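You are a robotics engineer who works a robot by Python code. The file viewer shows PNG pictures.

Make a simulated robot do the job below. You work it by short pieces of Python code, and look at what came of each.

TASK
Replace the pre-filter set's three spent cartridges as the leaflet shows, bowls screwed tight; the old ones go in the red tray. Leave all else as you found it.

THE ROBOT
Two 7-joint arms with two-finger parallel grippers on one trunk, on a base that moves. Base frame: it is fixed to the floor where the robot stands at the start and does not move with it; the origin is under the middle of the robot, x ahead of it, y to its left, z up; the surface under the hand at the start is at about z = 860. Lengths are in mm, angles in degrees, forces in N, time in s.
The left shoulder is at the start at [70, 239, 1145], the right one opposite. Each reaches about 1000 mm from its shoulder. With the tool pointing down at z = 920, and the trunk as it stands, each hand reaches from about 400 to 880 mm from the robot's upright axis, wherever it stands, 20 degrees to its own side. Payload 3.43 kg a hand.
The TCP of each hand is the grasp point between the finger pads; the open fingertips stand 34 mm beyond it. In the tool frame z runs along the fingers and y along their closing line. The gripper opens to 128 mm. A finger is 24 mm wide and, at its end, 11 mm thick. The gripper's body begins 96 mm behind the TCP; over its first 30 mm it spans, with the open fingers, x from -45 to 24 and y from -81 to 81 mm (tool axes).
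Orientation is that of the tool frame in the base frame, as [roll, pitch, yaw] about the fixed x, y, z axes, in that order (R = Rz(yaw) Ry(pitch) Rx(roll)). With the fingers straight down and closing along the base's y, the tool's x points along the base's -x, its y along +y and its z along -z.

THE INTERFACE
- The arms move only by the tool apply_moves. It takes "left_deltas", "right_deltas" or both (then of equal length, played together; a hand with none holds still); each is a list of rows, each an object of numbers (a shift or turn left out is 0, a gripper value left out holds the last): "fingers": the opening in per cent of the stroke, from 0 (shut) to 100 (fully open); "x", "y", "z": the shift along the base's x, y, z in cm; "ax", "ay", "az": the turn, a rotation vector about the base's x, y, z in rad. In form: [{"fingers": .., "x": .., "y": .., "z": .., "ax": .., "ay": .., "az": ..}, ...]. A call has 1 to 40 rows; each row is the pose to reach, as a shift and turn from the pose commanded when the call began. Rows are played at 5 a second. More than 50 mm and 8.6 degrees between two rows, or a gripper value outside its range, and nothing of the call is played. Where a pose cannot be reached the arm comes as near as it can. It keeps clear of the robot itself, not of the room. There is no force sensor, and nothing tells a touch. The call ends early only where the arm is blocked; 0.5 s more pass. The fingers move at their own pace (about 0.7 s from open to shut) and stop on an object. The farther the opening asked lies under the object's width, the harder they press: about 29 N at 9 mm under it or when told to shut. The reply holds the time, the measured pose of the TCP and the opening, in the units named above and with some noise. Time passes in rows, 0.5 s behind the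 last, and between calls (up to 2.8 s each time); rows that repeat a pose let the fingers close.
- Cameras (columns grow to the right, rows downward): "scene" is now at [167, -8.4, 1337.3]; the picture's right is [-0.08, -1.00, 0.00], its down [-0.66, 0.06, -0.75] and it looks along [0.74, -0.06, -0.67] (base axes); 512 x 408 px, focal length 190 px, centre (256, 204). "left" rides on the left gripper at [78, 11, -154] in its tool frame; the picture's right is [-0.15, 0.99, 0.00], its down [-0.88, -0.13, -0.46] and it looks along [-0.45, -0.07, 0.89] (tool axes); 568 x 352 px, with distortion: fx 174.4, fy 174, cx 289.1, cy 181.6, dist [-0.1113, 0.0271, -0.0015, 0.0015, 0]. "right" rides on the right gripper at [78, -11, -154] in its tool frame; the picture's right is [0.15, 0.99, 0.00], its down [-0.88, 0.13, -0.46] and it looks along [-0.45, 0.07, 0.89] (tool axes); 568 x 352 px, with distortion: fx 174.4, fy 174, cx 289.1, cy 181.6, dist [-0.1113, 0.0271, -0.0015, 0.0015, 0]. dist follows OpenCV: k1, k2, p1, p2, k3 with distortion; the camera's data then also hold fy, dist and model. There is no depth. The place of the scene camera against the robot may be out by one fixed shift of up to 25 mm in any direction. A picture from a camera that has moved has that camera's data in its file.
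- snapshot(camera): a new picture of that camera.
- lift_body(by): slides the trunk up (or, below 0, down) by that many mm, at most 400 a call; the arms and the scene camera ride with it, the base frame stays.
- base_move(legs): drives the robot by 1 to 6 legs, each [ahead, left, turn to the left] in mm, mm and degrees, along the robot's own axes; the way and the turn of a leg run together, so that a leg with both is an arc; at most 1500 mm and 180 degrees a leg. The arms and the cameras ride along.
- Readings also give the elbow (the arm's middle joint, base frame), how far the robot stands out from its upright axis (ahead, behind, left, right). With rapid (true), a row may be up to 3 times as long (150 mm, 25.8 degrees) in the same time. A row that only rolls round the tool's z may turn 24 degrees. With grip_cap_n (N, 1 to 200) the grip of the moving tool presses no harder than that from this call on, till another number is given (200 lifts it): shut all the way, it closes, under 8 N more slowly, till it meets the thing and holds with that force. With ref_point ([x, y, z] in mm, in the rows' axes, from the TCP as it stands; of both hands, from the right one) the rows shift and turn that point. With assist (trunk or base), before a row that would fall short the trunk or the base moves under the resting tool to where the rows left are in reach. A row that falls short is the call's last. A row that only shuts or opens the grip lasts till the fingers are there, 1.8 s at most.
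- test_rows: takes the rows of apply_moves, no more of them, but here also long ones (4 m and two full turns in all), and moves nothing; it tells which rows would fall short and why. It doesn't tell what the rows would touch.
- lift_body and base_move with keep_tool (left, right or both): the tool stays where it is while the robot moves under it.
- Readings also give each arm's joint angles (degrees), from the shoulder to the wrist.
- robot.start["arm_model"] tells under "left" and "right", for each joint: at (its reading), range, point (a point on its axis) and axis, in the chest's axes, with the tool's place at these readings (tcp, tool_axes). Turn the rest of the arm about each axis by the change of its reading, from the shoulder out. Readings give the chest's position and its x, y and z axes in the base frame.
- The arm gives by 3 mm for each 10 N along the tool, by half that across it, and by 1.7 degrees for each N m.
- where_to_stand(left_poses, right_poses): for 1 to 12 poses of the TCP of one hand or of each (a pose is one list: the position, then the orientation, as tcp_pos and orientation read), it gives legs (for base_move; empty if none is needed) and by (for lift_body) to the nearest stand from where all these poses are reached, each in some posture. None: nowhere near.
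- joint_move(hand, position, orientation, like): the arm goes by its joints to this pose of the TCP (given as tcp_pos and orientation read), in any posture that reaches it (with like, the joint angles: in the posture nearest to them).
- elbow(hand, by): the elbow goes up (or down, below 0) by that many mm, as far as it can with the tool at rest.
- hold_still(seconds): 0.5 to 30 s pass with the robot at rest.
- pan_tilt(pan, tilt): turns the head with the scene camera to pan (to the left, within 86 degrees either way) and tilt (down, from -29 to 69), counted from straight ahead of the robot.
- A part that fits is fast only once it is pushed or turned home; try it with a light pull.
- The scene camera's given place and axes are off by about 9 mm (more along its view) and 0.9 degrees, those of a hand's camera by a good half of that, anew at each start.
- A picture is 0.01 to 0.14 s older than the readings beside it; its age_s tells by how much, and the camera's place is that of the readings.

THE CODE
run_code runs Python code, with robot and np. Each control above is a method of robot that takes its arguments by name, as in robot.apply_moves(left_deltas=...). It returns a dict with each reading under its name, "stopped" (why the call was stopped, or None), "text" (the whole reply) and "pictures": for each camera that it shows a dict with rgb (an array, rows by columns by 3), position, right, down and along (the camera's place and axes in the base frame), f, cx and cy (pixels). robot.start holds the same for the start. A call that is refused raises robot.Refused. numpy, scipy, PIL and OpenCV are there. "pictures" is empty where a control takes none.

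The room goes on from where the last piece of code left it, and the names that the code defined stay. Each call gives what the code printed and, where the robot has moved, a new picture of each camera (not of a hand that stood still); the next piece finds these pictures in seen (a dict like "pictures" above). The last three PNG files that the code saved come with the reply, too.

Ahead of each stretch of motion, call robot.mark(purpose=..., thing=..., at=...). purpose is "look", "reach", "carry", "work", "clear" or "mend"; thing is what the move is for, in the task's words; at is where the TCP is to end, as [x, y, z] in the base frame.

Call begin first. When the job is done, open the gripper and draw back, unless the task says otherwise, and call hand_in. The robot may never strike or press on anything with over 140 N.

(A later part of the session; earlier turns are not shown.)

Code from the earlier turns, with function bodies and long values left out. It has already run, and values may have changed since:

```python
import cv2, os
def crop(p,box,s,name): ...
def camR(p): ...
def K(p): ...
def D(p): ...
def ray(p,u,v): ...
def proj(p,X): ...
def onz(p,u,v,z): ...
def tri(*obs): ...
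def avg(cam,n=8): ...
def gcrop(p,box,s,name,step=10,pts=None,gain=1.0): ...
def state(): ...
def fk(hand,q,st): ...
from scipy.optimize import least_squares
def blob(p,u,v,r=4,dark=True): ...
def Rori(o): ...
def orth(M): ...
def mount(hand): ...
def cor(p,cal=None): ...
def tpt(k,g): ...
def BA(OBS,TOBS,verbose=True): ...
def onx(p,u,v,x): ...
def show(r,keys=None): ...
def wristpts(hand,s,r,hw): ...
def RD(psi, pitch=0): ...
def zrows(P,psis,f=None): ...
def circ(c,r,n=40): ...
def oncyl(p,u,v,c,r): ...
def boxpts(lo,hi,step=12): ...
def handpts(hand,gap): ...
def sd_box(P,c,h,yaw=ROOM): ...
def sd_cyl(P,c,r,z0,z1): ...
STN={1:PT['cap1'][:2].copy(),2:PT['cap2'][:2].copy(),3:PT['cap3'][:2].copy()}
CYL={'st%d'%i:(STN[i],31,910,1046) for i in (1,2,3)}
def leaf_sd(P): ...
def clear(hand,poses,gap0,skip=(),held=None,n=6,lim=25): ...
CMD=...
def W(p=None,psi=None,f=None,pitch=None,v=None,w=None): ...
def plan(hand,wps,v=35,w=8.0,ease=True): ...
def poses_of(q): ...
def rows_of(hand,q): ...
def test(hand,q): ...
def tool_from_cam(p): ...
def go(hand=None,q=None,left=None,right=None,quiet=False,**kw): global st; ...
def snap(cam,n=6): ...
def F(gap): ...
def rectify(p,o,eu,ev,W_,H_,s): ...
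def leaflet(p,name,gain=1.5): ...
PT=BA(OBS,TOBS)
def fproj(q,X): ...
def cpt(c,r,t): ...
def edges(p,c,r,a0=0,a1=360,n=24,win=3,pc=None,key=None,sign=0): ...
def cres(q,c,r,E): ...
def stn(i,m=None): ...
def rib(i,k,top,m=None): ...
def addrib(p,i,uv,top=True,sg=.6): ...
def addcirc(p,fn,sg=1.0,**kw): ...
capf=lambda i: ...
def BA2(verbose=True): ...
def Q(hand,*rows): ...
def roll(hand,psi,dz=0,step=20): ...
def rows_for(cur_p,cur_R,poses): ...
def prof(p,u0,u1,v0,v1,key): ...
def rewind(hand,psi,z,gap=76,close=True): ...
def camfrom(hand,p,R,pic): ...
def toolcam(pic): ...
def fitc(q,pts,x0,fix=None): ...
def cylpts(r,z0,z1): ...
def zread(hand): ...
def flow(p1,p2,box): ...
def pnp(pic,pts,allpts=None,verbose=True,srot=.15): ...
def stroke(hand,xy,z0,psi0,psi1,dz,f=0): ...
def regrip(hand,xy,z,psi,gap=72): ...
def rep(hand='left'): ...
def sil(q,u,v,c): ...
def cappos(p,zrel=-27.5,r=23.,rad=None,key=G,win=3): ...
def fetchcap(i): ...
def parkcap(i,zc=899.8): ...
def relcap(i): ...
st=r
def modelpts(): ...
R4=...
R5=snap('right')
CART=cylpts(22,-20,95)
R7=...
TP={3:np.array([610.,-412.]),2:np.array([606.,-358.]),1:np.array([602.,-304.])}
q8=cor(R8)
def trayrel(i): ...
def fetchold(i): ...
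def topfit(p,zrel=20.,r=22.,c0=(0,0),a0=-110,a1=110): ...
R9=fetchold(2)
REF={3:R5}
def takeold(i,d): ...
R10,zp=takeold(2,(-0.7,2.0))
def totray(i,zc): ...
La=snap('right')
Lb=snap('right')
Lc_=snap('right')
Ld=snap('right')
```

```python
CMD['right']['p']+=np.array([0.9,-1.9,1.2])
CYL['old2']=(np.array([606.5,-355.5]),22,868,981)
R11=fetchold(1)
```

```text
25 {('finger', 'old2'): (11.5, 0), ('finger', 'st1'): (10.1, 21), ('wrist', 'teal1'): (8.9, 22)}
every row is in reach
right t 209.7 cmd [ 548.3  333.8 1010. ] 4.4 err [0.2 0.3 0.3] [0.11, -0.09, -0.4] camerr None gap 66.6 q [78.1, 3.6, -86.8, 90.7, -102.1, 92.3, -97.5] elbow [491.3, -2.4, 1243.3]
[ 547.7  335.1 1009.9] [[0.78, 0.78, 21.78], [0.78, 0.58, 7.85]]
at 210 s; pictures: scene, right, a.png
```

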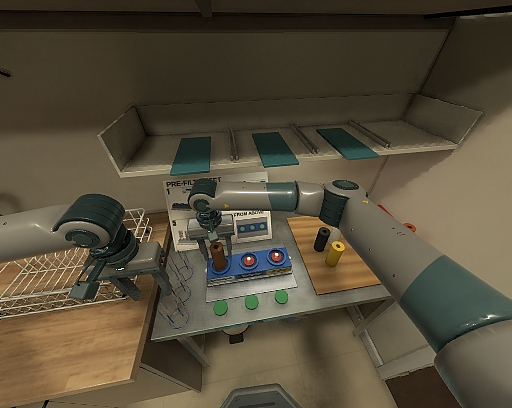

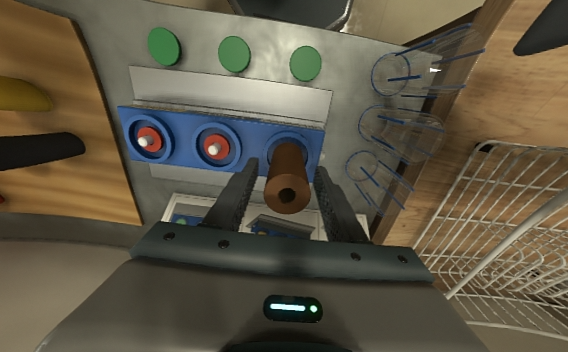

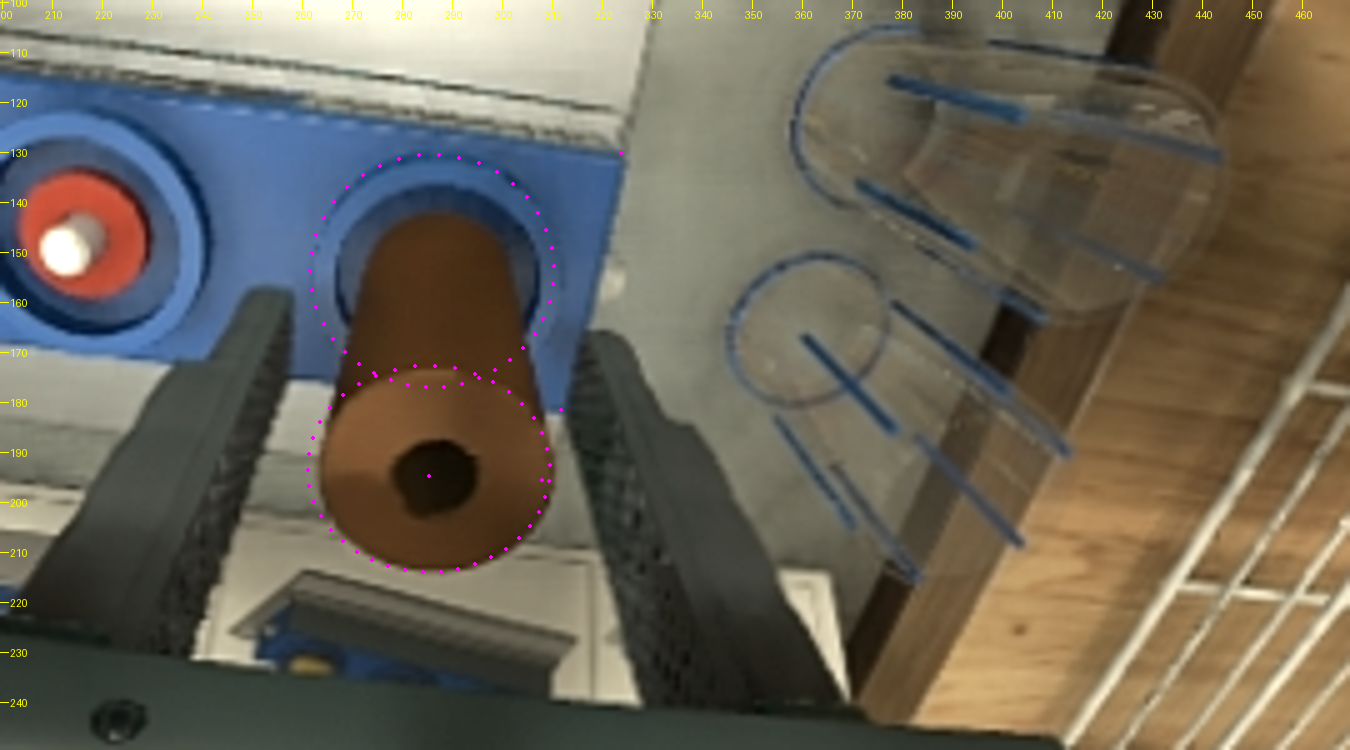

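```python
TP[1]=np.array([611.,-302.])
R12,zp=takeold(1,(0.3,0.6))
```

```text
right t 211.0 cmd [ 548.6  334.4 1010. ] 4.4 err [0.1 0.1 0.2] [-0.12, 0.19, 0.1] camerr None gap 43.6 q [78.1, 3.5, -86.9, 90.3, -101.9, 92.4, -98.1] elbow [492.0, -0.4, 1239.8]
[ 548.9  335.1 1009.2] [[0.77, -0.24, 21.75], [1.5, -0.32, 8.5]] 1009.6969127853665
7 {('wrist', 'teal1'): (8.5, 2), ('held', 'head'): (6.8, 0), ('held', 'st1'): (13.7, 2)}
every row is in reach
right t 213.1 cmd [ 536.6  259.4 1086. ] -8.0 err [-0.2  1.4 -1. ] [-0.26, 0.34, 0.1] camerr None gap 43.6 q [82.7, 13.1, -81.3, 102.8, -95.4, 98.6, -83.4] elbow [490.2, -71.6, 1276.8]
at 213 s; pictures: scene, right, a.png
```

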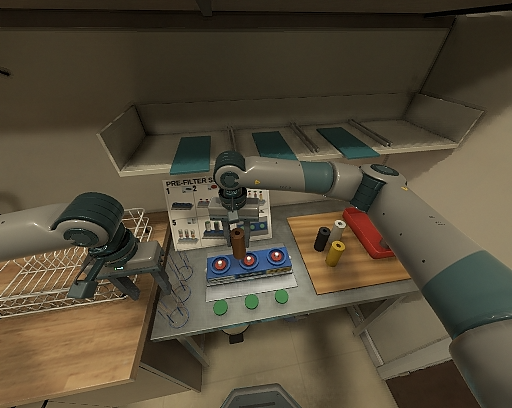

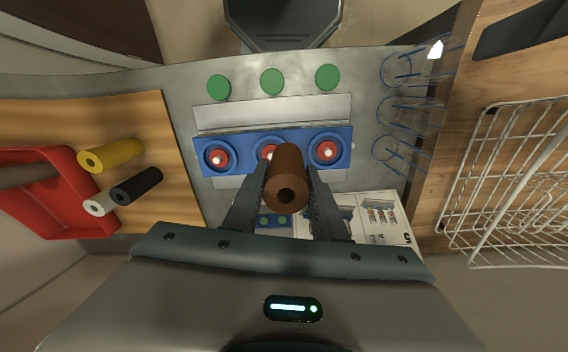

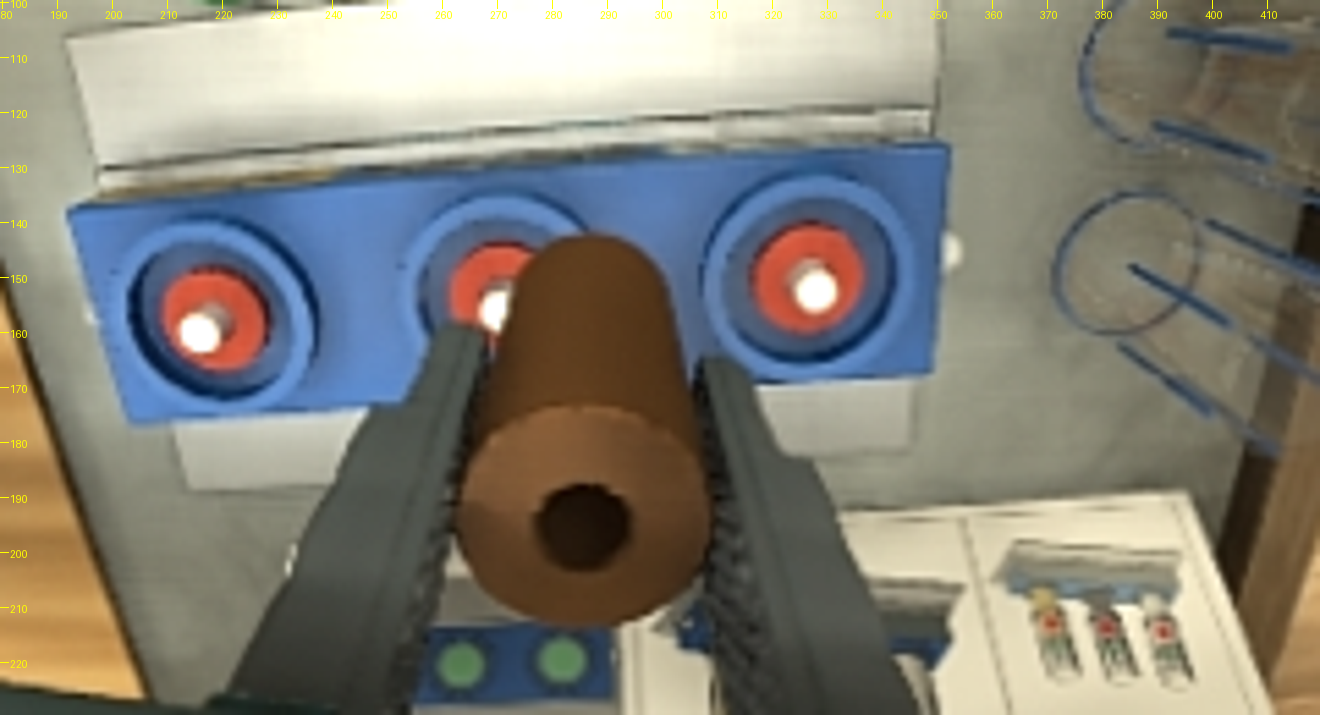

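```python
t=TP[1]
q=plan('right',[W([530,-40,1091],-45),W([550,-190,1087],-72),W([t[0]-14,t[1]+10,1052],-84,v=30),W([t[0]-2,t[1]+1,1015],-85.6,v=20),W([*t,968],v=18)],v=42)
print(len(q),clear('right',[(a,b,F(44)) for a,b,_ in poses_of(q)],44,held=CART))
tt=test('right',q);print(tt)
if 'every' in tt:
    go('right',q);print(zread('right'))
    go('right',Q('right',dict(z=962),dict(z=958.8)));print(zread('right'))
    p=snap('right');gcrop(p,(160,40,420,250),5,'a.png',gain=1.3)
```

```text
21 {('held', 'yel'): (17.6, 9), ('held', 'old2'): (10.1, 20), ('held', 'trayL'): (14.3, 17), ('finger', 'old2'): (21.1, 20), ('held', 'table'): (16.0, 20)}
every row is in reach
right t 218.5 cmd [ 611. -302.  968.] -85.6 err [-1.  -1.7 -0.5] [0.08, 0.21, -0.1] camerr None gap 43.3 q [68.6, 63.2, -76.8, 81.8, -98.5, 82.7, -76.3] elbow [279.7, -377.0, 1253.6]
966.8197179725228
right t 219.1 cmd [ 611.  -302.   958.8] -85.6 err [-2.5 -0.6  2.4] [-0.02, 0.2, -0.1] camerr None gap 43.3 q [68.0, 62.9, -76.8, 81.3, -98.8, 82.1, -76.4] elbow [283.7, -374.6, 1253.1]
960.8137722319982
at 219 s; pictures: scene, right, a.png
```

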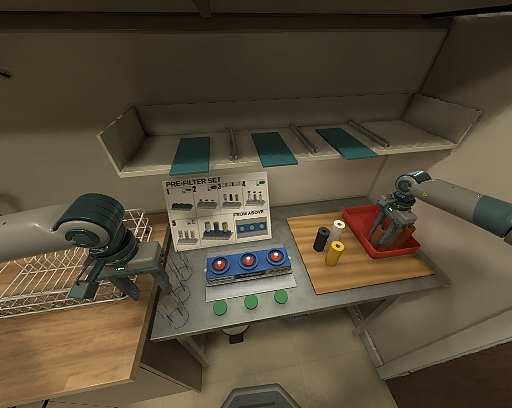

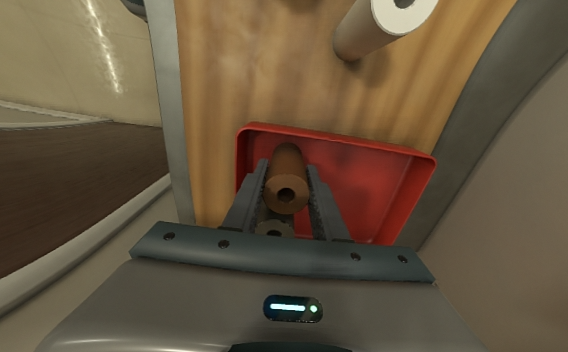

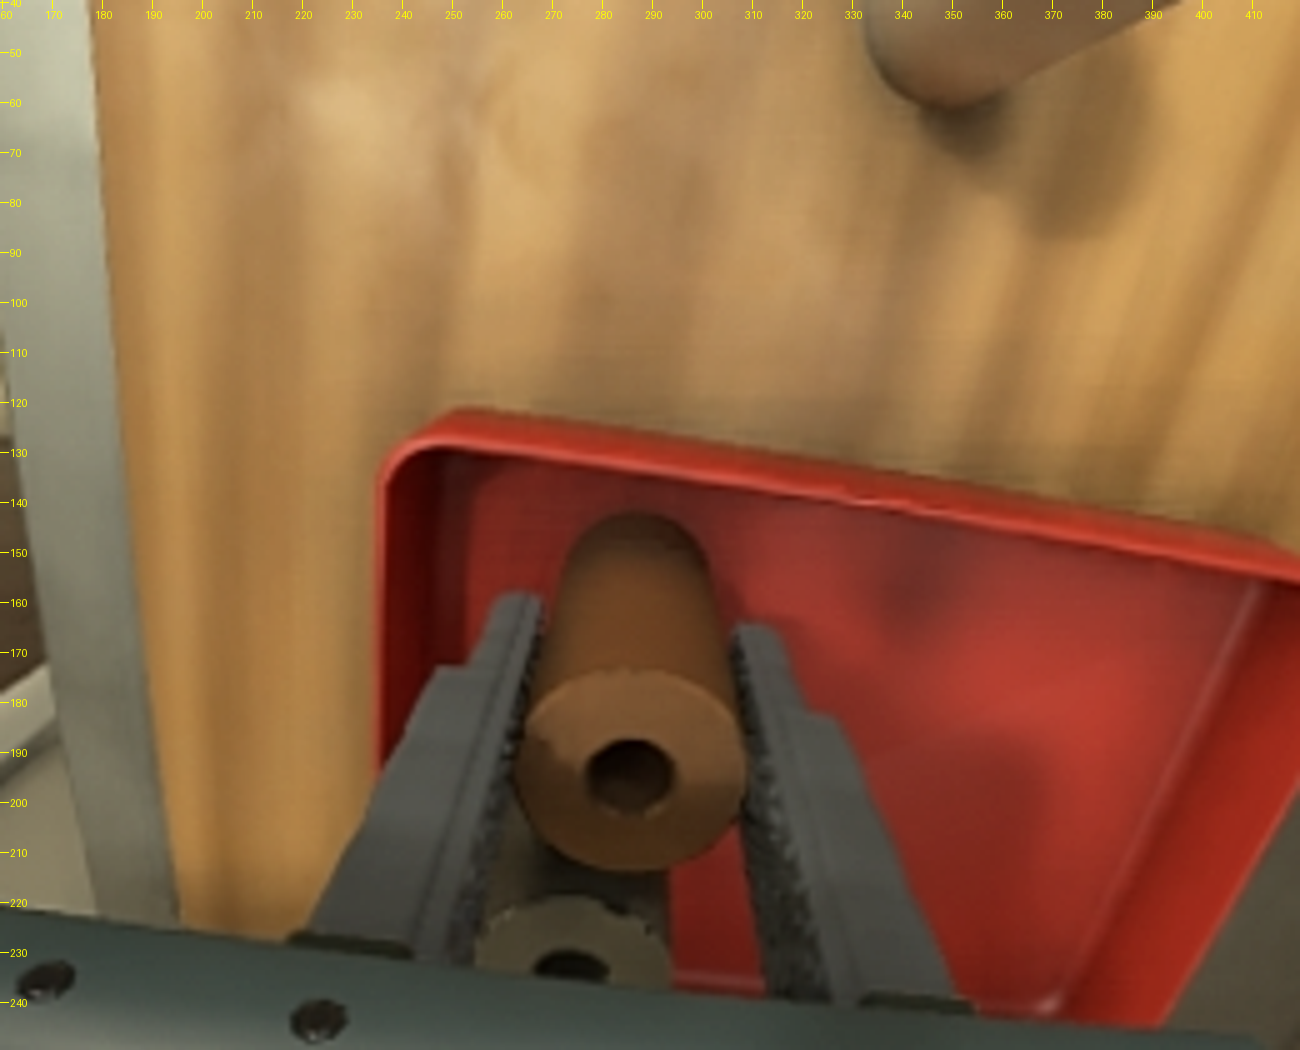

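```python
robot.mark(purpose='clear',thing='spent cartridge in the tray',at=[612,-255,965])
r=go('right',Q('right',dict(z=960.2),dict(f=F(70))))
p=snap('right');print(tool_from_cam(p)[0],topfit(p))
CYL['old1']=(np.array([609.,-303.5]),22,868,981)
qp=cor(p);print('wh',PT['wh'],onz(qp,404,1,977))
c=PT['wh'][:2]
robot.mark(purpose='reach',thing='white cartridge',at=[652,-145,957])
qW=plan('right',[W([611,-262,964],v=18),W([c[0]-12,-215,962],f=F(74),v=22),W([c[0]+2,-190,958],v=18),W([*c,957],v=16)])
print(len(qW),clear('right',poses_of(qW),70),test('right',qW))
gcrop(p,(300,0,480,100),6,'a.png',gain=1.1,pts=fproj(qp,np.vstack([circ(PT['wh'],22),circ([*c,867],22)])))
```

```text
right t 220.1 cmd [ 611.  -302.   960.2] -85.6 err [-1.4 -1.8  0.4] [0.08, 0.31, -0.1] camerr None gap 70.5 q [67.9, 62.8, -76.9, 81.2, -98.8, 82.0, -76.3] elbow [279.6, -376.0, 1251.2]
[ 608.5 -301.5  959.4] [[2.66, -0.9, 22.02], [2.68, -1.07, 8.07]]
wh [ 652.1 -144.2  977.6] [ 650.4 -150.4  977. ]
11 {('finger', 'trayL'): (11.4, 1), ('finger', 'trayF'): (14.8, 0), ('finger', 'old1'): (10.2, 1), ('wrist', 'shelf'): (13.6, 6), ('finger', 'wh'): (14.8, 9)} every row is in reach
at 220 s; pictures: scene, right, a.png
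```

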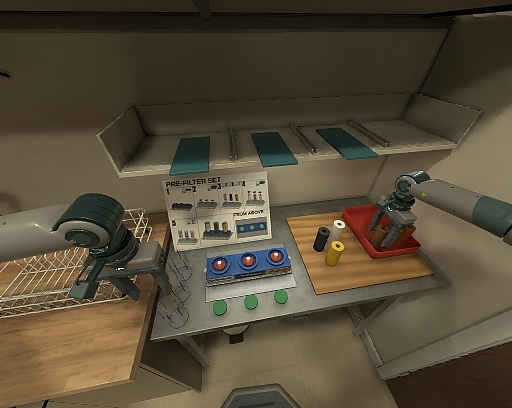

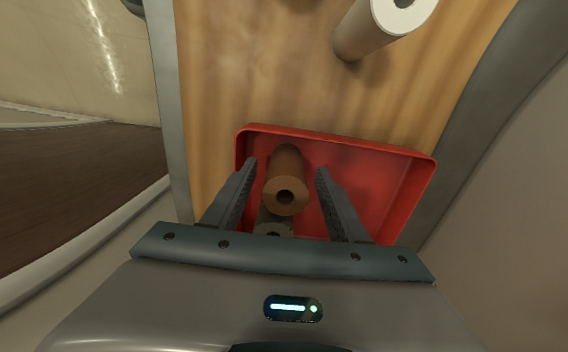

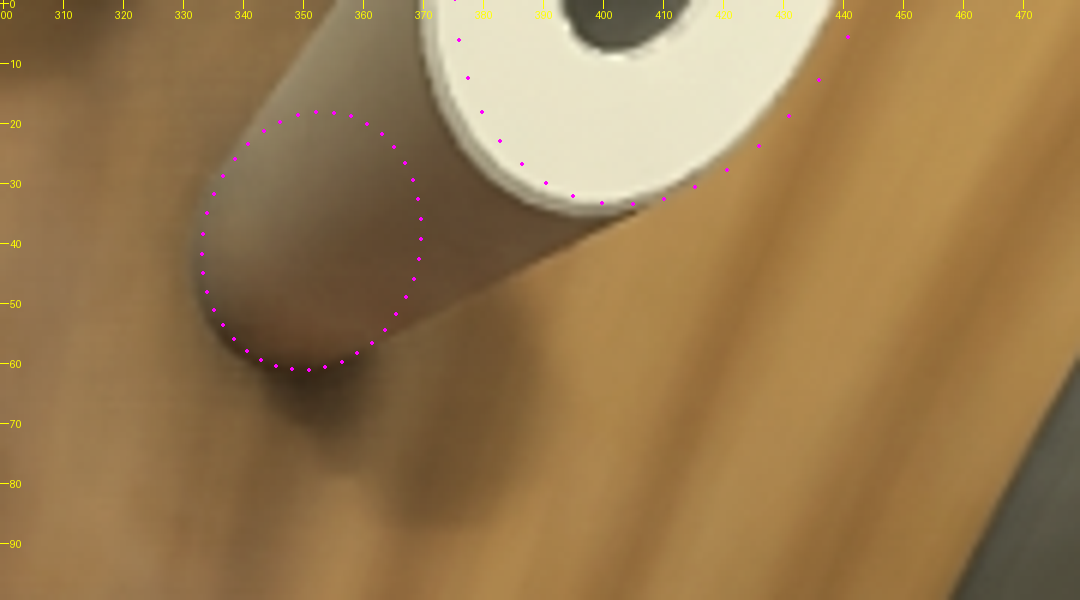

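```python
c=np.array([652.3,-145.5])
qW=plan('right',[W([611,-262,963],v=18),W([c[0]-12,-215,960],f=F(74),v=22),W([c[0]+2,-190,957],v=18),W([*c,956],v=14)])
r=go('right',qW);p=snap('right');print(tool_from_cam(p)[0],topfit(p))
gcrop(p,(230,110,350,230),8,'a.png',gain=1.1,pts=fproj(toolcam(p),np.vstack([circ([0,0,20],21.8),circ([0,0,-90],21.8)])))
S13=snap('scene');gcrop(S13,(290,130,420,280),7,'b.png',gain=1.3)
```

```text
right t 223.0 cmd [ 652.3 -145.5  956. ] -85.6 err [0.7 0.  0.8] [0.08, 0.31, -0.1] camerr None gap 74.6 q [70.4, 49.5, -79.0, 85.4, -102.2, 85.0, -58.9] elbow [356.4, -312.0, 1232.8]
[ 652.3 -144.2  954.6] [[2.18, -0.96, 21.98], [1.91, -1.01, 8.11]]
at 223 s; pictures: scene, right, a.png, b.png
```

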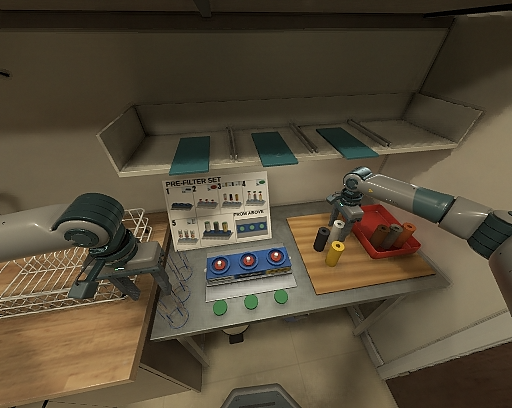

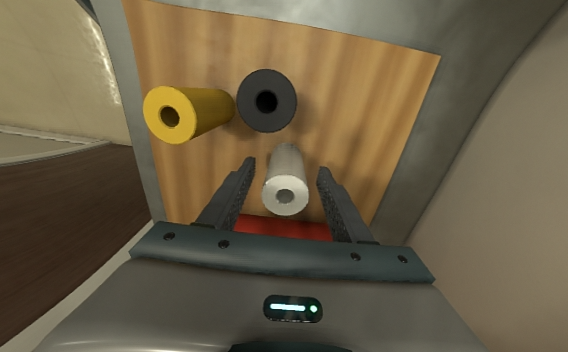

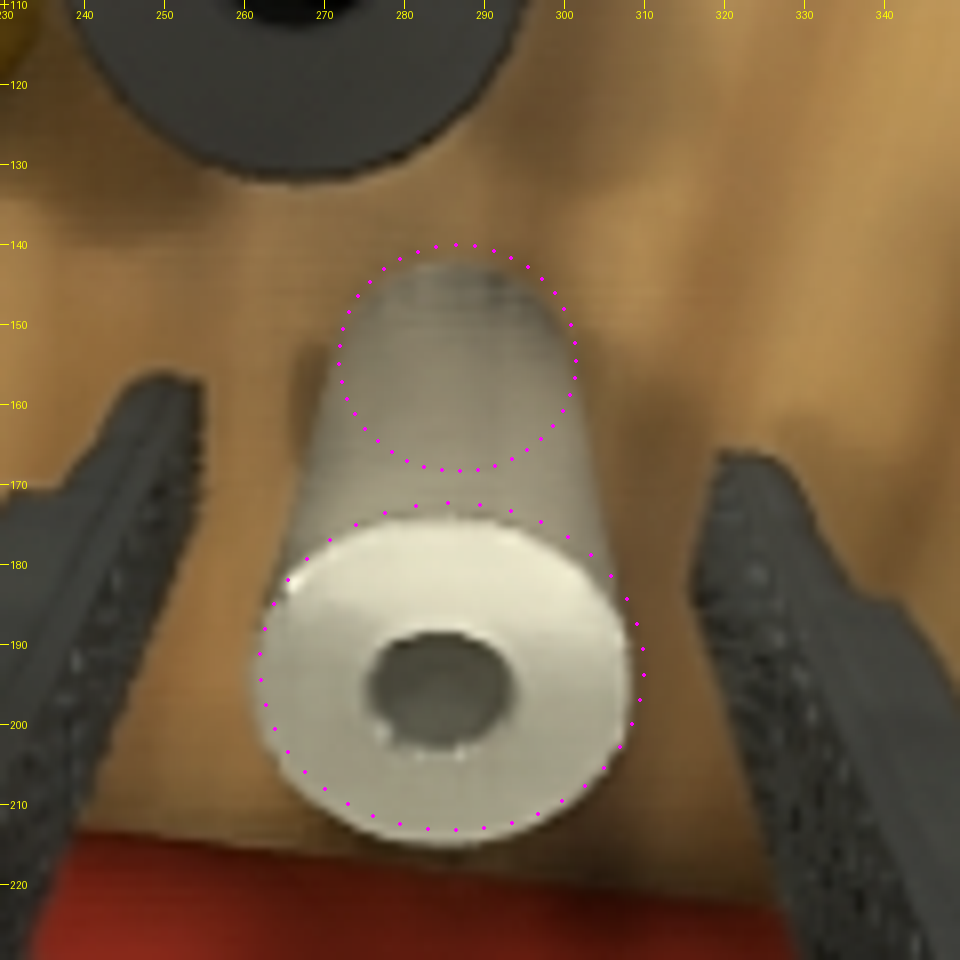

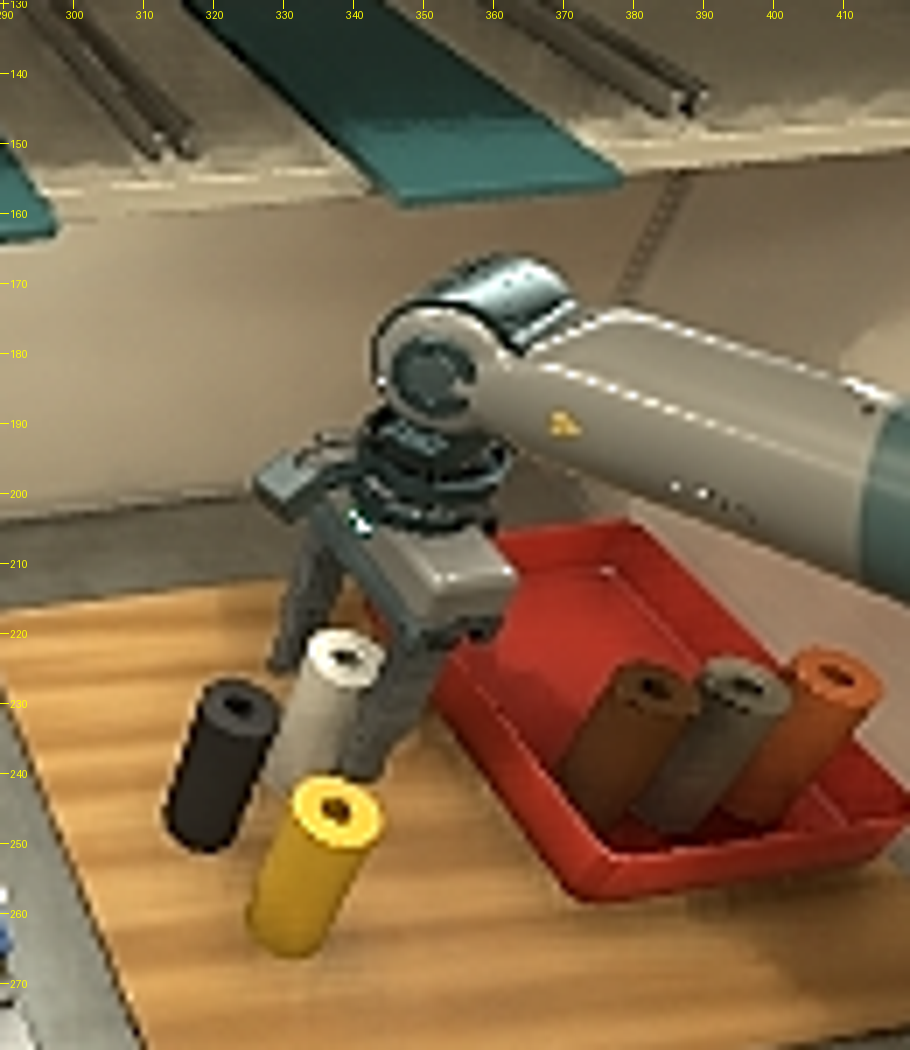

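```python
r=go('right',Q('right',dict(p=CMD['right']['p']+[-0.8,-1.6,0],f=F(54)),dict(f=0)))
p=snap('right');print(topfit(p));GW=p
CYL.pop('wh')
robot.mark(purpose='carry',thing='white cartridge (onto the left seat)',at=[548,334,1010])
p0=CMD['right']['p'];c=STN[1]
q=plan('right',[W([p0[0],p0[1],964],v=5),W([600,-180,967],v=24),W([545,-185,980],-78,v=28),W([490,-140,1020],-62),W([480,20,1045],-30),W([520,260,1052],2),W([c[0]-2,c[1]-6,1048],4.4,v=22),W([c[0],c[1],1036],v=8)],v=40)
print(len(q),clear('right',[(a,b,F(44)) for a,b,_ in poses_of(q)],44,held=cylpts(22,-20,90)))
tt=test('right',q);print(tt)
```

```text
right t 224.1 cmd [ 651.5 -147.1  956. ] -85.6 err [ 0.6 -0.8  1.4] [-0.01, 0.1, -0.1] camerr None gap 43.2 q [70.4, 49.7, -78.9, 85.5, -102.3, 84.9, -59.1] elbow [358.6, -312.2, 1229.8]
[[1.54, 0.07, 22.03], [1.45, -0.07, 8.32]]
25 {('wrist', 'shelf'): (8.7, 2), ('held', 'table'): (12.4, 0), ('finger', 'yel'): (18.8, 9), ('held', 'yel'): (22.2, 9), ('held', 'st1'): (16.1, 24), ('wrist', 'teal1'): (8.8, 24)}
every row is in reach
at 224 s; pictures: scene, right
```

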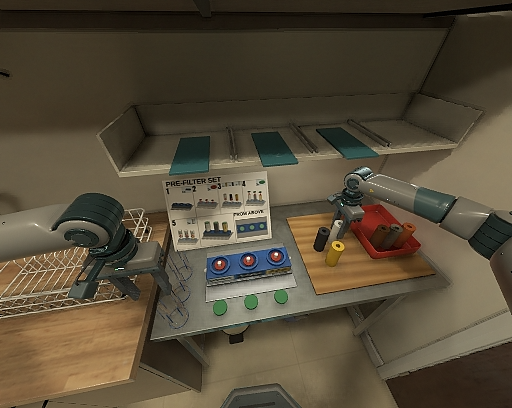

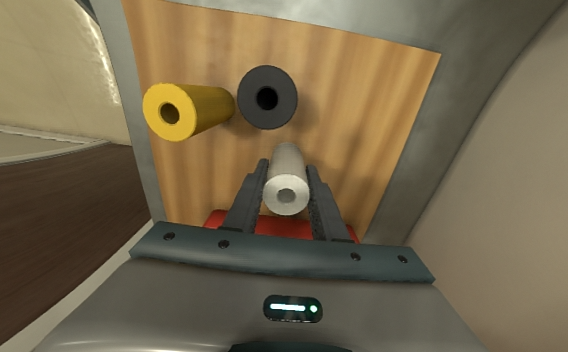

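```python
q=plan('right',[W([p0[0],p0[1],963],v=5),W([600,-184,966],v=24),W([545,-192,980],-78,v=28),W([485,-145,1020],-62),W([478,20,1045],-30),W([520,260,1052],2),W([c[0]-2,c[1]-6,1048],4.4,v=22),W([c[0],c[1],1036],v=8)],v=40)
print(len(q),clear('right',[(a,b,F(44)) for a,b,_ in poses_of(q)],44,held=cylpts(22,-20,90)))
r=go('right',q);R13=snap('right',10);print(tool_from_cam(R13)[0],topfit(R13))
gcrop(R13,(185,105,345,225),8,'a.png',gain=1.1,pts=fproj(toolcam(R13),np.vstack([circ([0,0,20],21.8),circ([0,0,-90],21.8)])))
L27=snap('left',10);gcrop(L27,(170,170,290,250),10,'b.png',gain=1.2)
S14=snap('scene');gcrop(S14,(190,220,270,290),14,'c.png',gain=1.2)
```

```text
25 {('wrist', 'shelf'): (9.8, 1), ('held', 'table'): (12.4, 0), ('finger', 'yel'): (22.9, 9), ('held', 'st1'): (16.1, 24), ('wrist', 'teal1'): (8.8, 24)}
right t 230.1 cmd [ 548.3  334.5 1036. ] 4.4 err [-0.3  1.8 -0.4] [-0.1, -0.01, -0.3] camerr None gap 43.2 q [79.6, 3.3, -84.7, 91.3, -100.5, 94.9, -97.0] elbow [492.6, 0.8, 1252.9]
[ 546.6  336.5 1033.8] [[1.66, 0.09, 22.15], [1.62, -0.18, 8.11]]
at 230 s; pictures: scene, right, a.png, b.png, c.png
```

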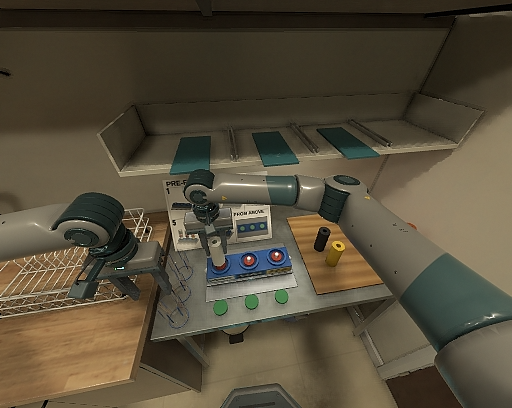

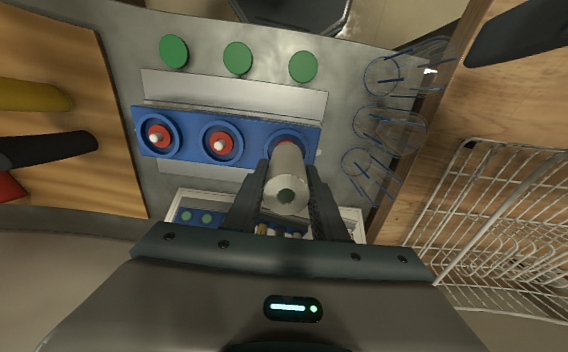

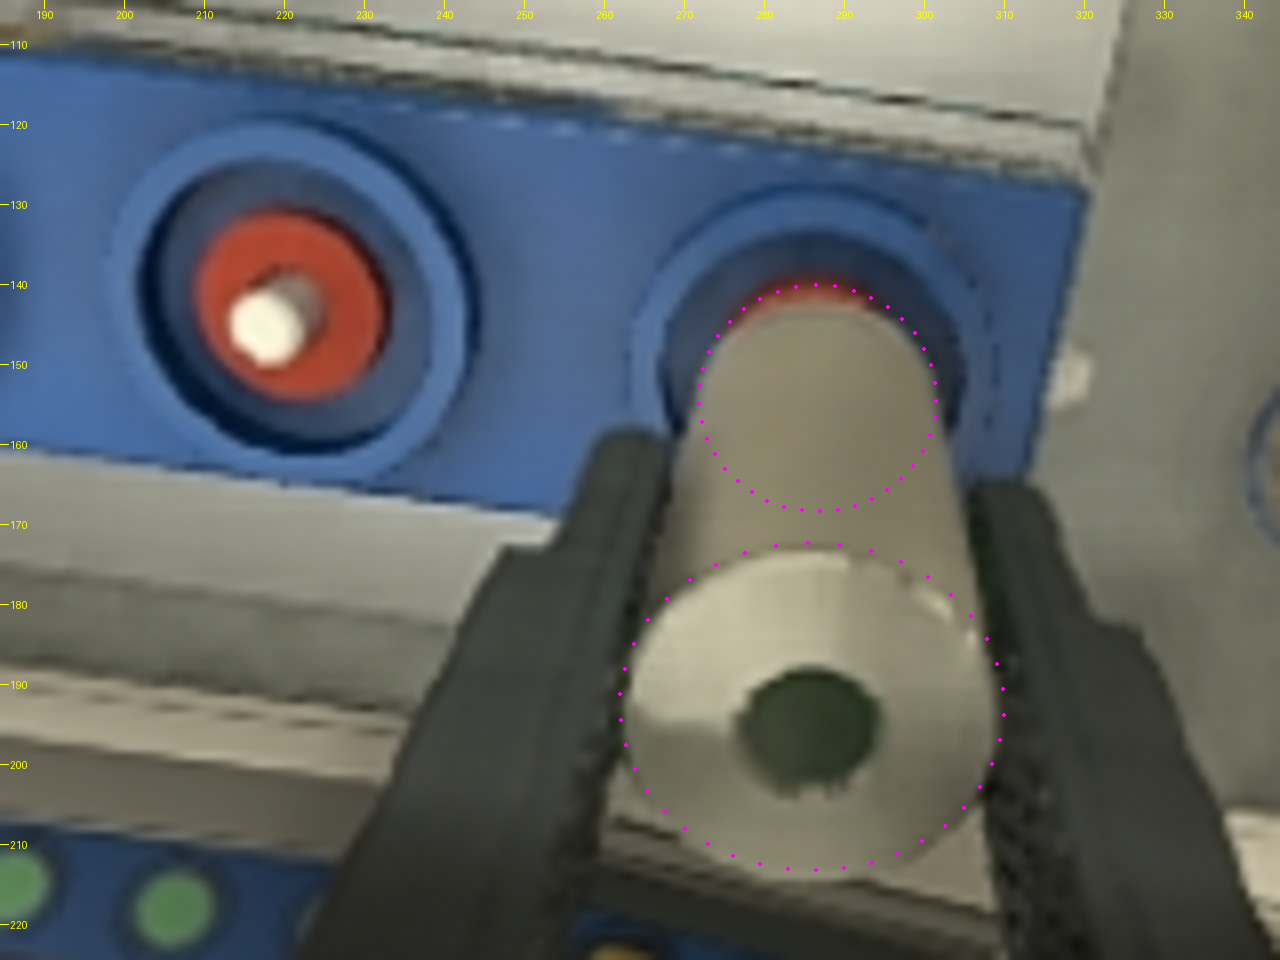

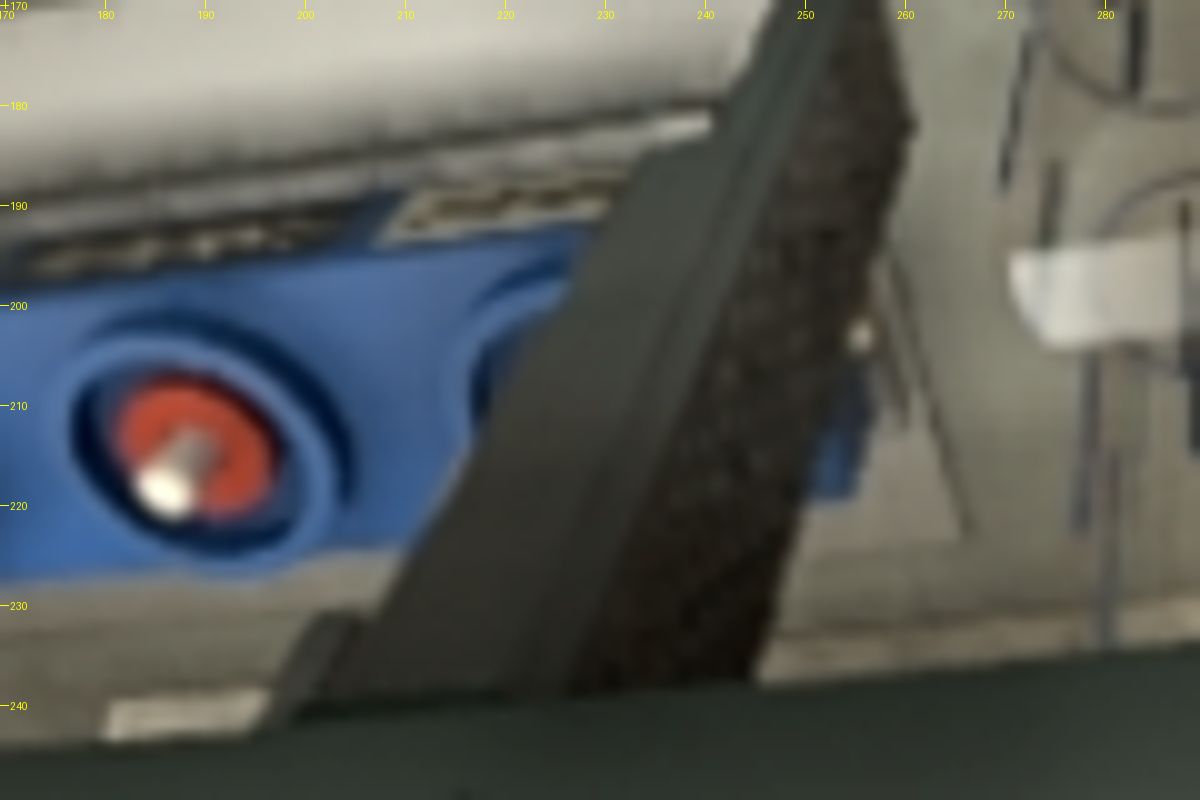

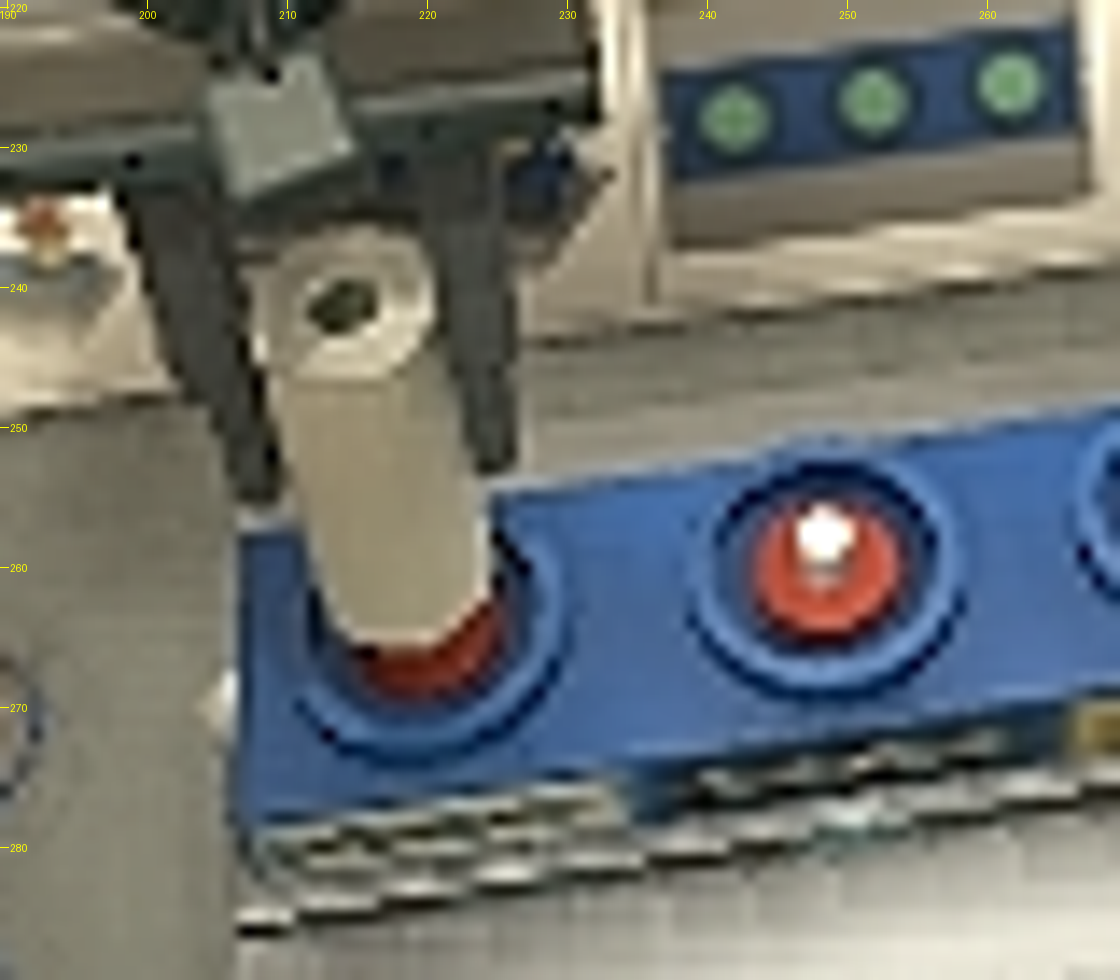

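```python
from matplotlib.path import Path as _P if False else None
```

```text
Traceback (most recent call last):
  File "code84", line 2
    from matplotlib.path import Path as _P if False else None
                                           ^^
SyntaxError: invalid syntax
at 230 s; pictures: none, as the robot has not moved
```

```python
HM=dict(rin=29.8,zcol=919.,rseal=18.,zseal=919.5,rsp=7.,zsp=936.,sp=104.5,ang=4.31)
CEN=np.array([556.19,230.26])
def hst(i,m):
    a=np.radians(m['ang']);return CEN+(2-i)*m['sp']*np.array([-np.sin(a),np.cos(a)])
HC={'in':lambda i,m:(np.r_[hst(i,m),m['zcol']],m['rin']),'seal':lambda i,m:(np.r_[hst(i,m),m['zseal']],m['rseal']),'sp':lambda i,m:(np.r_[hst(i,m),m['zsp']],m['rsp'])}
def occl(p,q,occ):
    """mask of what hides the head: fingers+body (dark) polygon and upright cylinders occ=[(xy,r,z0,z1)]"""
    m=np.zeros(p['rgb'].shape[:2],np.uint8)
    t,R=p['_pose'];g=p['_gap']/2
    for sg in (1,-1):
        B=np.vstack([boxpts((-12,sg*g,5),(12,sg*(g+11),34),40),boxpts((-12,sg*g,-85),(12,sg*(g+17),5),40)])
        cv2.fillConvexPoly(m,cv2.convexHull(fproj(q,t+B@R.T).round().astype(np.int32)),1)
    m[222:]=1
    for xy,r_,z0,z1 in occ:
        cv2.fillConvexPoly(m,cv2.convexHull(fproj(q,np.vstack([circ([*xy,z0],r_),circ([*xy,z1],r_)])).round().astype(np.int32)),1)
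    return cv2.dilate(m,np.ones((5,5),np.uint8))
def head_edges(p,filled,held,gap,pose=None,win=2.5):
    t,R=pose or tool_from_cam(p);p['_pose']=(t,R);p['_gap']=gap;q=camfrom(p['cam'],t,R,p)
    occ=[(hst(i,HM),22,919,1030) for i in filled]
    if held: occ.append((t[:2]+[held[0],0],held[1],t[2]+held[2],t[2]+held[3]))
    m=occl(p,q,occ);out=[]
    for i in (1,2,3):
        for k in HC:
            if i in filled and k!='in': continue
            c,r_=HC[k](i,HM)
            key,sg={'in':((.3,.6,1),1),'seal':((1,0,-1),-1),'sp':((0,.5,.5),-1)}[k]
            E=edges(p,c,r_,n={'in':36,'seal':24,'sp':12}[k],pc=q,win=win if k!='sp' else min(win,2),key=key,sign=sg)
            if not len(E): continue
            ok=np.array([0<=v<351 and 0<=u<567 and not m[int(round(v)),int(round(u))] for u,v,_ in E])
            if k=='seal':
                us=fproj(q,HC['sp'](i,HM)[0])[0];ok&=np.linalg.norm(E[:,:2]-us,axis=1)>6.5
            if ok.sum()>2: out.append((i,k,E[ok]))
    return out
def posecam(p,t0,R0_,x): 
    R=cv2.Rodrigues(np.radians(x[3:6]))[0]@R0_;return t0+x[:3],R,camfrom(p['cam'],t0+x[:3],R,p)
def headpose(p,filled,held,gap,t0=None,R0_=None):
    a,b=tool_from_cam(p);t0=a if t0 is None else t0;R0_=b if R0_ is None else R0_;x=np.zeros(6)
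    for win in (3.5,2,1.5):
        t,R,_=posecam(p,t0,R0_,x);EE=head_edges(p,filled,held,gap,(t,R),win)
        def f(x):
            q=posecam(p,t0,R0_,x)[2];return np.r_[np.concatenate([cres(q,*HC[k](i,HM),E) for i,k,E in EE])/.35,x[:3]/1.5,x[3:]/.15]
        s=least_squares(f,x,loss='soft_l1');x=s.x
    t,R,q=posecam(p,t0,R0_,x);p['_fit']=(t,R,EE,float(np.median(np.abs(s.fun[:-6]))*.35));return t,R
HB=(1.5,22.3,-90,20)
SET=[(R7,(1,2),HB,44),(R9,(1,2),None,66),(R10,(1,),HB,44),(R11,(1,),None,66),(R12,(),HB,44),(R13,(),HB,44),(REF[1],(1,),None,44),(REF[2],(1,2),None,44)]
for it in range(2):
    for p,fl,h,g in SET: headpose(p,fl,h,g)
    mk=list(HM);base=[tool_from_cam(p) for p,_,_,_ in SET]
    def f(x):
        m=dict(zip(mk,x));r_=[]
        for j,(p,_,_,_) in enumerate(SET):
            y=x[len(mk)+6*j:len(mk)+6*j+6];q=posecam(p,*base[j],y)[2]
            r_+=[cres(q,*HC[k](i,m),E)/.35 for i,k,E in p['_fit'][2]]+[y[:3]/.8,y[3:]/.12]
        return np.concatenate(r_)
    s=least_squares(f,np.r_[[HM[k] for k in mk],np.zeros(6*len(SET))],loss='soft_l1',max_nfev=15);HM.update(zip(mk,s.x))
    print({k:round(float(v),2) for k,v in HM.items()})
for p,fl,h,g in SET:
    t,R=headpose(p,fl,h,g);print(t,t-tool_from_cam(p)[0],np.round(np.degrees(R[:2,2]),2).tolist(),round(p['_fit'][3],2))
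gcrop(R13,(125,105,345,195),6,'a.png',gain=1.1,pts=np.vstack([E[:,:2] for _,_,E in R13['_fit'][2]]))
```

```text
{'rin': 29.87, 'zcol': 923.52, 'rseal': 18.85, 'zseal': 920.12, 'rsp': 6.65, 'zsp': 934.35, 'sp': 104.58, 'ang': 4.36}
{'rin': 29.86, 'zcol': 923.63, 'rseal': 19.08, 'zseal': 919.61, 'rsp': 6.67, 'zsp': 934.14, 'sp': 104.49, 'ang': 4.37}
[ 545.4   54.6 1083.5] [ 1.1  0.5 -1.6] [-0.2, 0.11] 0.09
[ 556.6  227.9 1010. ] [-0.5 -0.6  0.2] [-0.25, -0.19] 0.11
[ 544.4  155.9 1085.4] [ 0.4 -0.5  0.3] [-0.46, -0.25] 0.11
[ 547.1  333.9 1009.4] [-0.6 -1.2 -0.6] [-0.15, -0.09] 0.13
[ 534.7  260.9 1082.3] [-0.6  0.3  0.2] [-0.5, -0.38] 0.1
[ 546.1  336.  1034. ] [-0.5 -0.5  0.2] [-0.33, -0.34] 0.11
[ 547.5  334.3 1009.2] [-1.4 -0.9 -0. ] [-0.41, -0.33] 0.12
[ 556.   229.4 1010.2] [-0.4 -1.5  0.1] [-0.22, -0.18] 0.12
at 230 s; pictures: a.png
```

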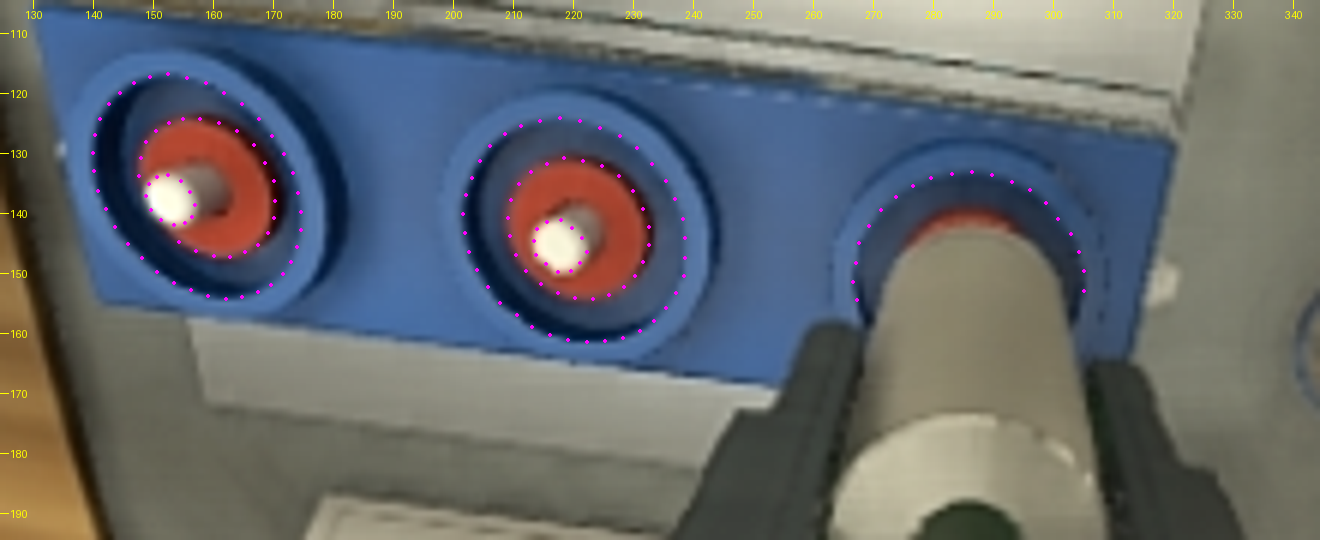

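```python
def botfit(p,zrel=-90.,r=21.8,key=None):
    T=toolcam(p);c=np.array([1.5,0,zrel])
    for win in (2.5,1.5):
        E=edges(p,c,r,a0=115,a1=245,n=20,pc=T,win=win,key=key)
        s=least_squares(lambda x:np.r_[cres(T,[x[0],x[1],zrel],x[2],E),(x[2]-r)*5],[c[0],c[1],r],loss='soft_l1',f_scale=.3);c=np.array([s.x[0],s.x[1],zrel])
    return s.x.round(2)
def t2w(t,R,v):  # psi=0 tool frame (x ahead,y left,z up) -> world
    return t+R@np.diag([-1.,1,-1])@np.array(v)
def cartoff(p,i,filled,held,zrel=-90,**kw):
    t,R=headpose(p,filled,held,44,**kw);b=botfit(p,zrel);tp=topfit(p,zrel+110)[0]
    B=t2w(t,R,[b[0],b[1],zrel]);Tp=t2w(t,R,[tp[0],tp[1],zrel+110])
    print(i,'hand',t,'bottom in tool',b.tolist(),'top',tp,'| bottom-stn',(B[:2]-hst(i,HM)).round(2).tolist(),'z',B[2].round(1),'top-stn',(Tp[:2]-hst(i,HM)).round(2).tolist(),'rms',round(p['_fit'][3],2))
    return B[:2]-hst(i,HM),B[2]
cartoff(REF[1],1,(1,),None);cartoff(R11,1,(1,),None);cartoff(REF[2],2,(1,2),None);cartoff(R9,2,(1,2),None);cartoff(R5,3,(1,2,3),None);cartoff(R4,3,(1,2,3),None)
cartoff(R13,1,(),HB)
```

```text
1 hand [ 547.5  334.3 1009.2] bottom in tool [2.49, 0.57, 21.8] top [0.77, -0.24, 21.75] | bottom-stn [1.04, 0.06] z 919.2 top-stn [0.17, -0.26] rms 0.12
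1 hand [ 547.1  333.9 1009.4] bottom in tool [2.34, 1.1, 21.81] top [0.78, 0.78, 21.78] | bottom-stn [0.86, 0.59] z 919.4 top-stn [-0.39, 0.32] rms 0.13
2 hand [ 556.   229.4 1010.2] bottom in tool [1.09, 0.42, 21.8] top [-1.06, -0.08, 21.7] | bottom-stn [0.52, -0.64] z 920.2 top-stn [-1.16, -0.97] rms 0.12
2 hand [ 556.6  227.9 1010. ] bottom in tool [0.82, 2.76, 21.8] top [-0.92, 2.37, 21.7] | bottom-stn [0.57, 0.2] z 920.0 top-stn [-0.65, 0.0] rms 0.11
3 hand [ 564.3  125.4 1007.6] bottom in tool [2.7, -0.13, 21.81] top [1.91, 0.15, 21.85] | bottom-stn [2.02, -0.24] z 917.6 top-stn [2.26, -0.4] rms 0.12
3 hand [ 562.6  129.2 1007.4] bottom in tool [3.01, -2.86, 21.81] top [2.43, -3.32, 21.77] | bottom-stn [1.32, 0.34] z 917.4 top-stn [1.16, 0.09] rms 0.1
1 hand [ 546.1  336.  1034. ] bottom in tool [1.53, -0.13, 21.79] top [1.66, 0.09, 22.15] | bottom-stn [-1.14, 1.01] z 944.0 top-stn [-0.39, 1.89] rms 0.11
at 230 s; pictures: none, as the robot has not moved
```

```python
print(botfit(GW),botfit(R13,key=(0,1,0)),botfit(R13))
T=toolcam(R13);E=edges(R13,[1.5,0,-90],21.8,a0=115,a1=245,n=20,pc=T,win=2.5,key=(0,1,0))
gcrop(R13,(262,125,312,165),20,'a.png',gain=1.2,pts=E[:,:2])
b=botfit(REF[1]);E=edges(REF[1],[b[0],b[1],-90],21.8,a0=115,a1=245,n=20,pc=T,win=1.5)
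gcrop(REF[1],(262,125,312,165),20,'b.png',gain=1.5,pts=E[:,:2])
gcrop(GW,(262,125,312,165),20,'c.png',gain=1.5)
```

```text
[ 2.2  0.3 21.8] [ 2.   0.1 21.8] [ 1.5 -0.1 21.8]
at 230 s; pictures: a.png, b.png, c.png
```

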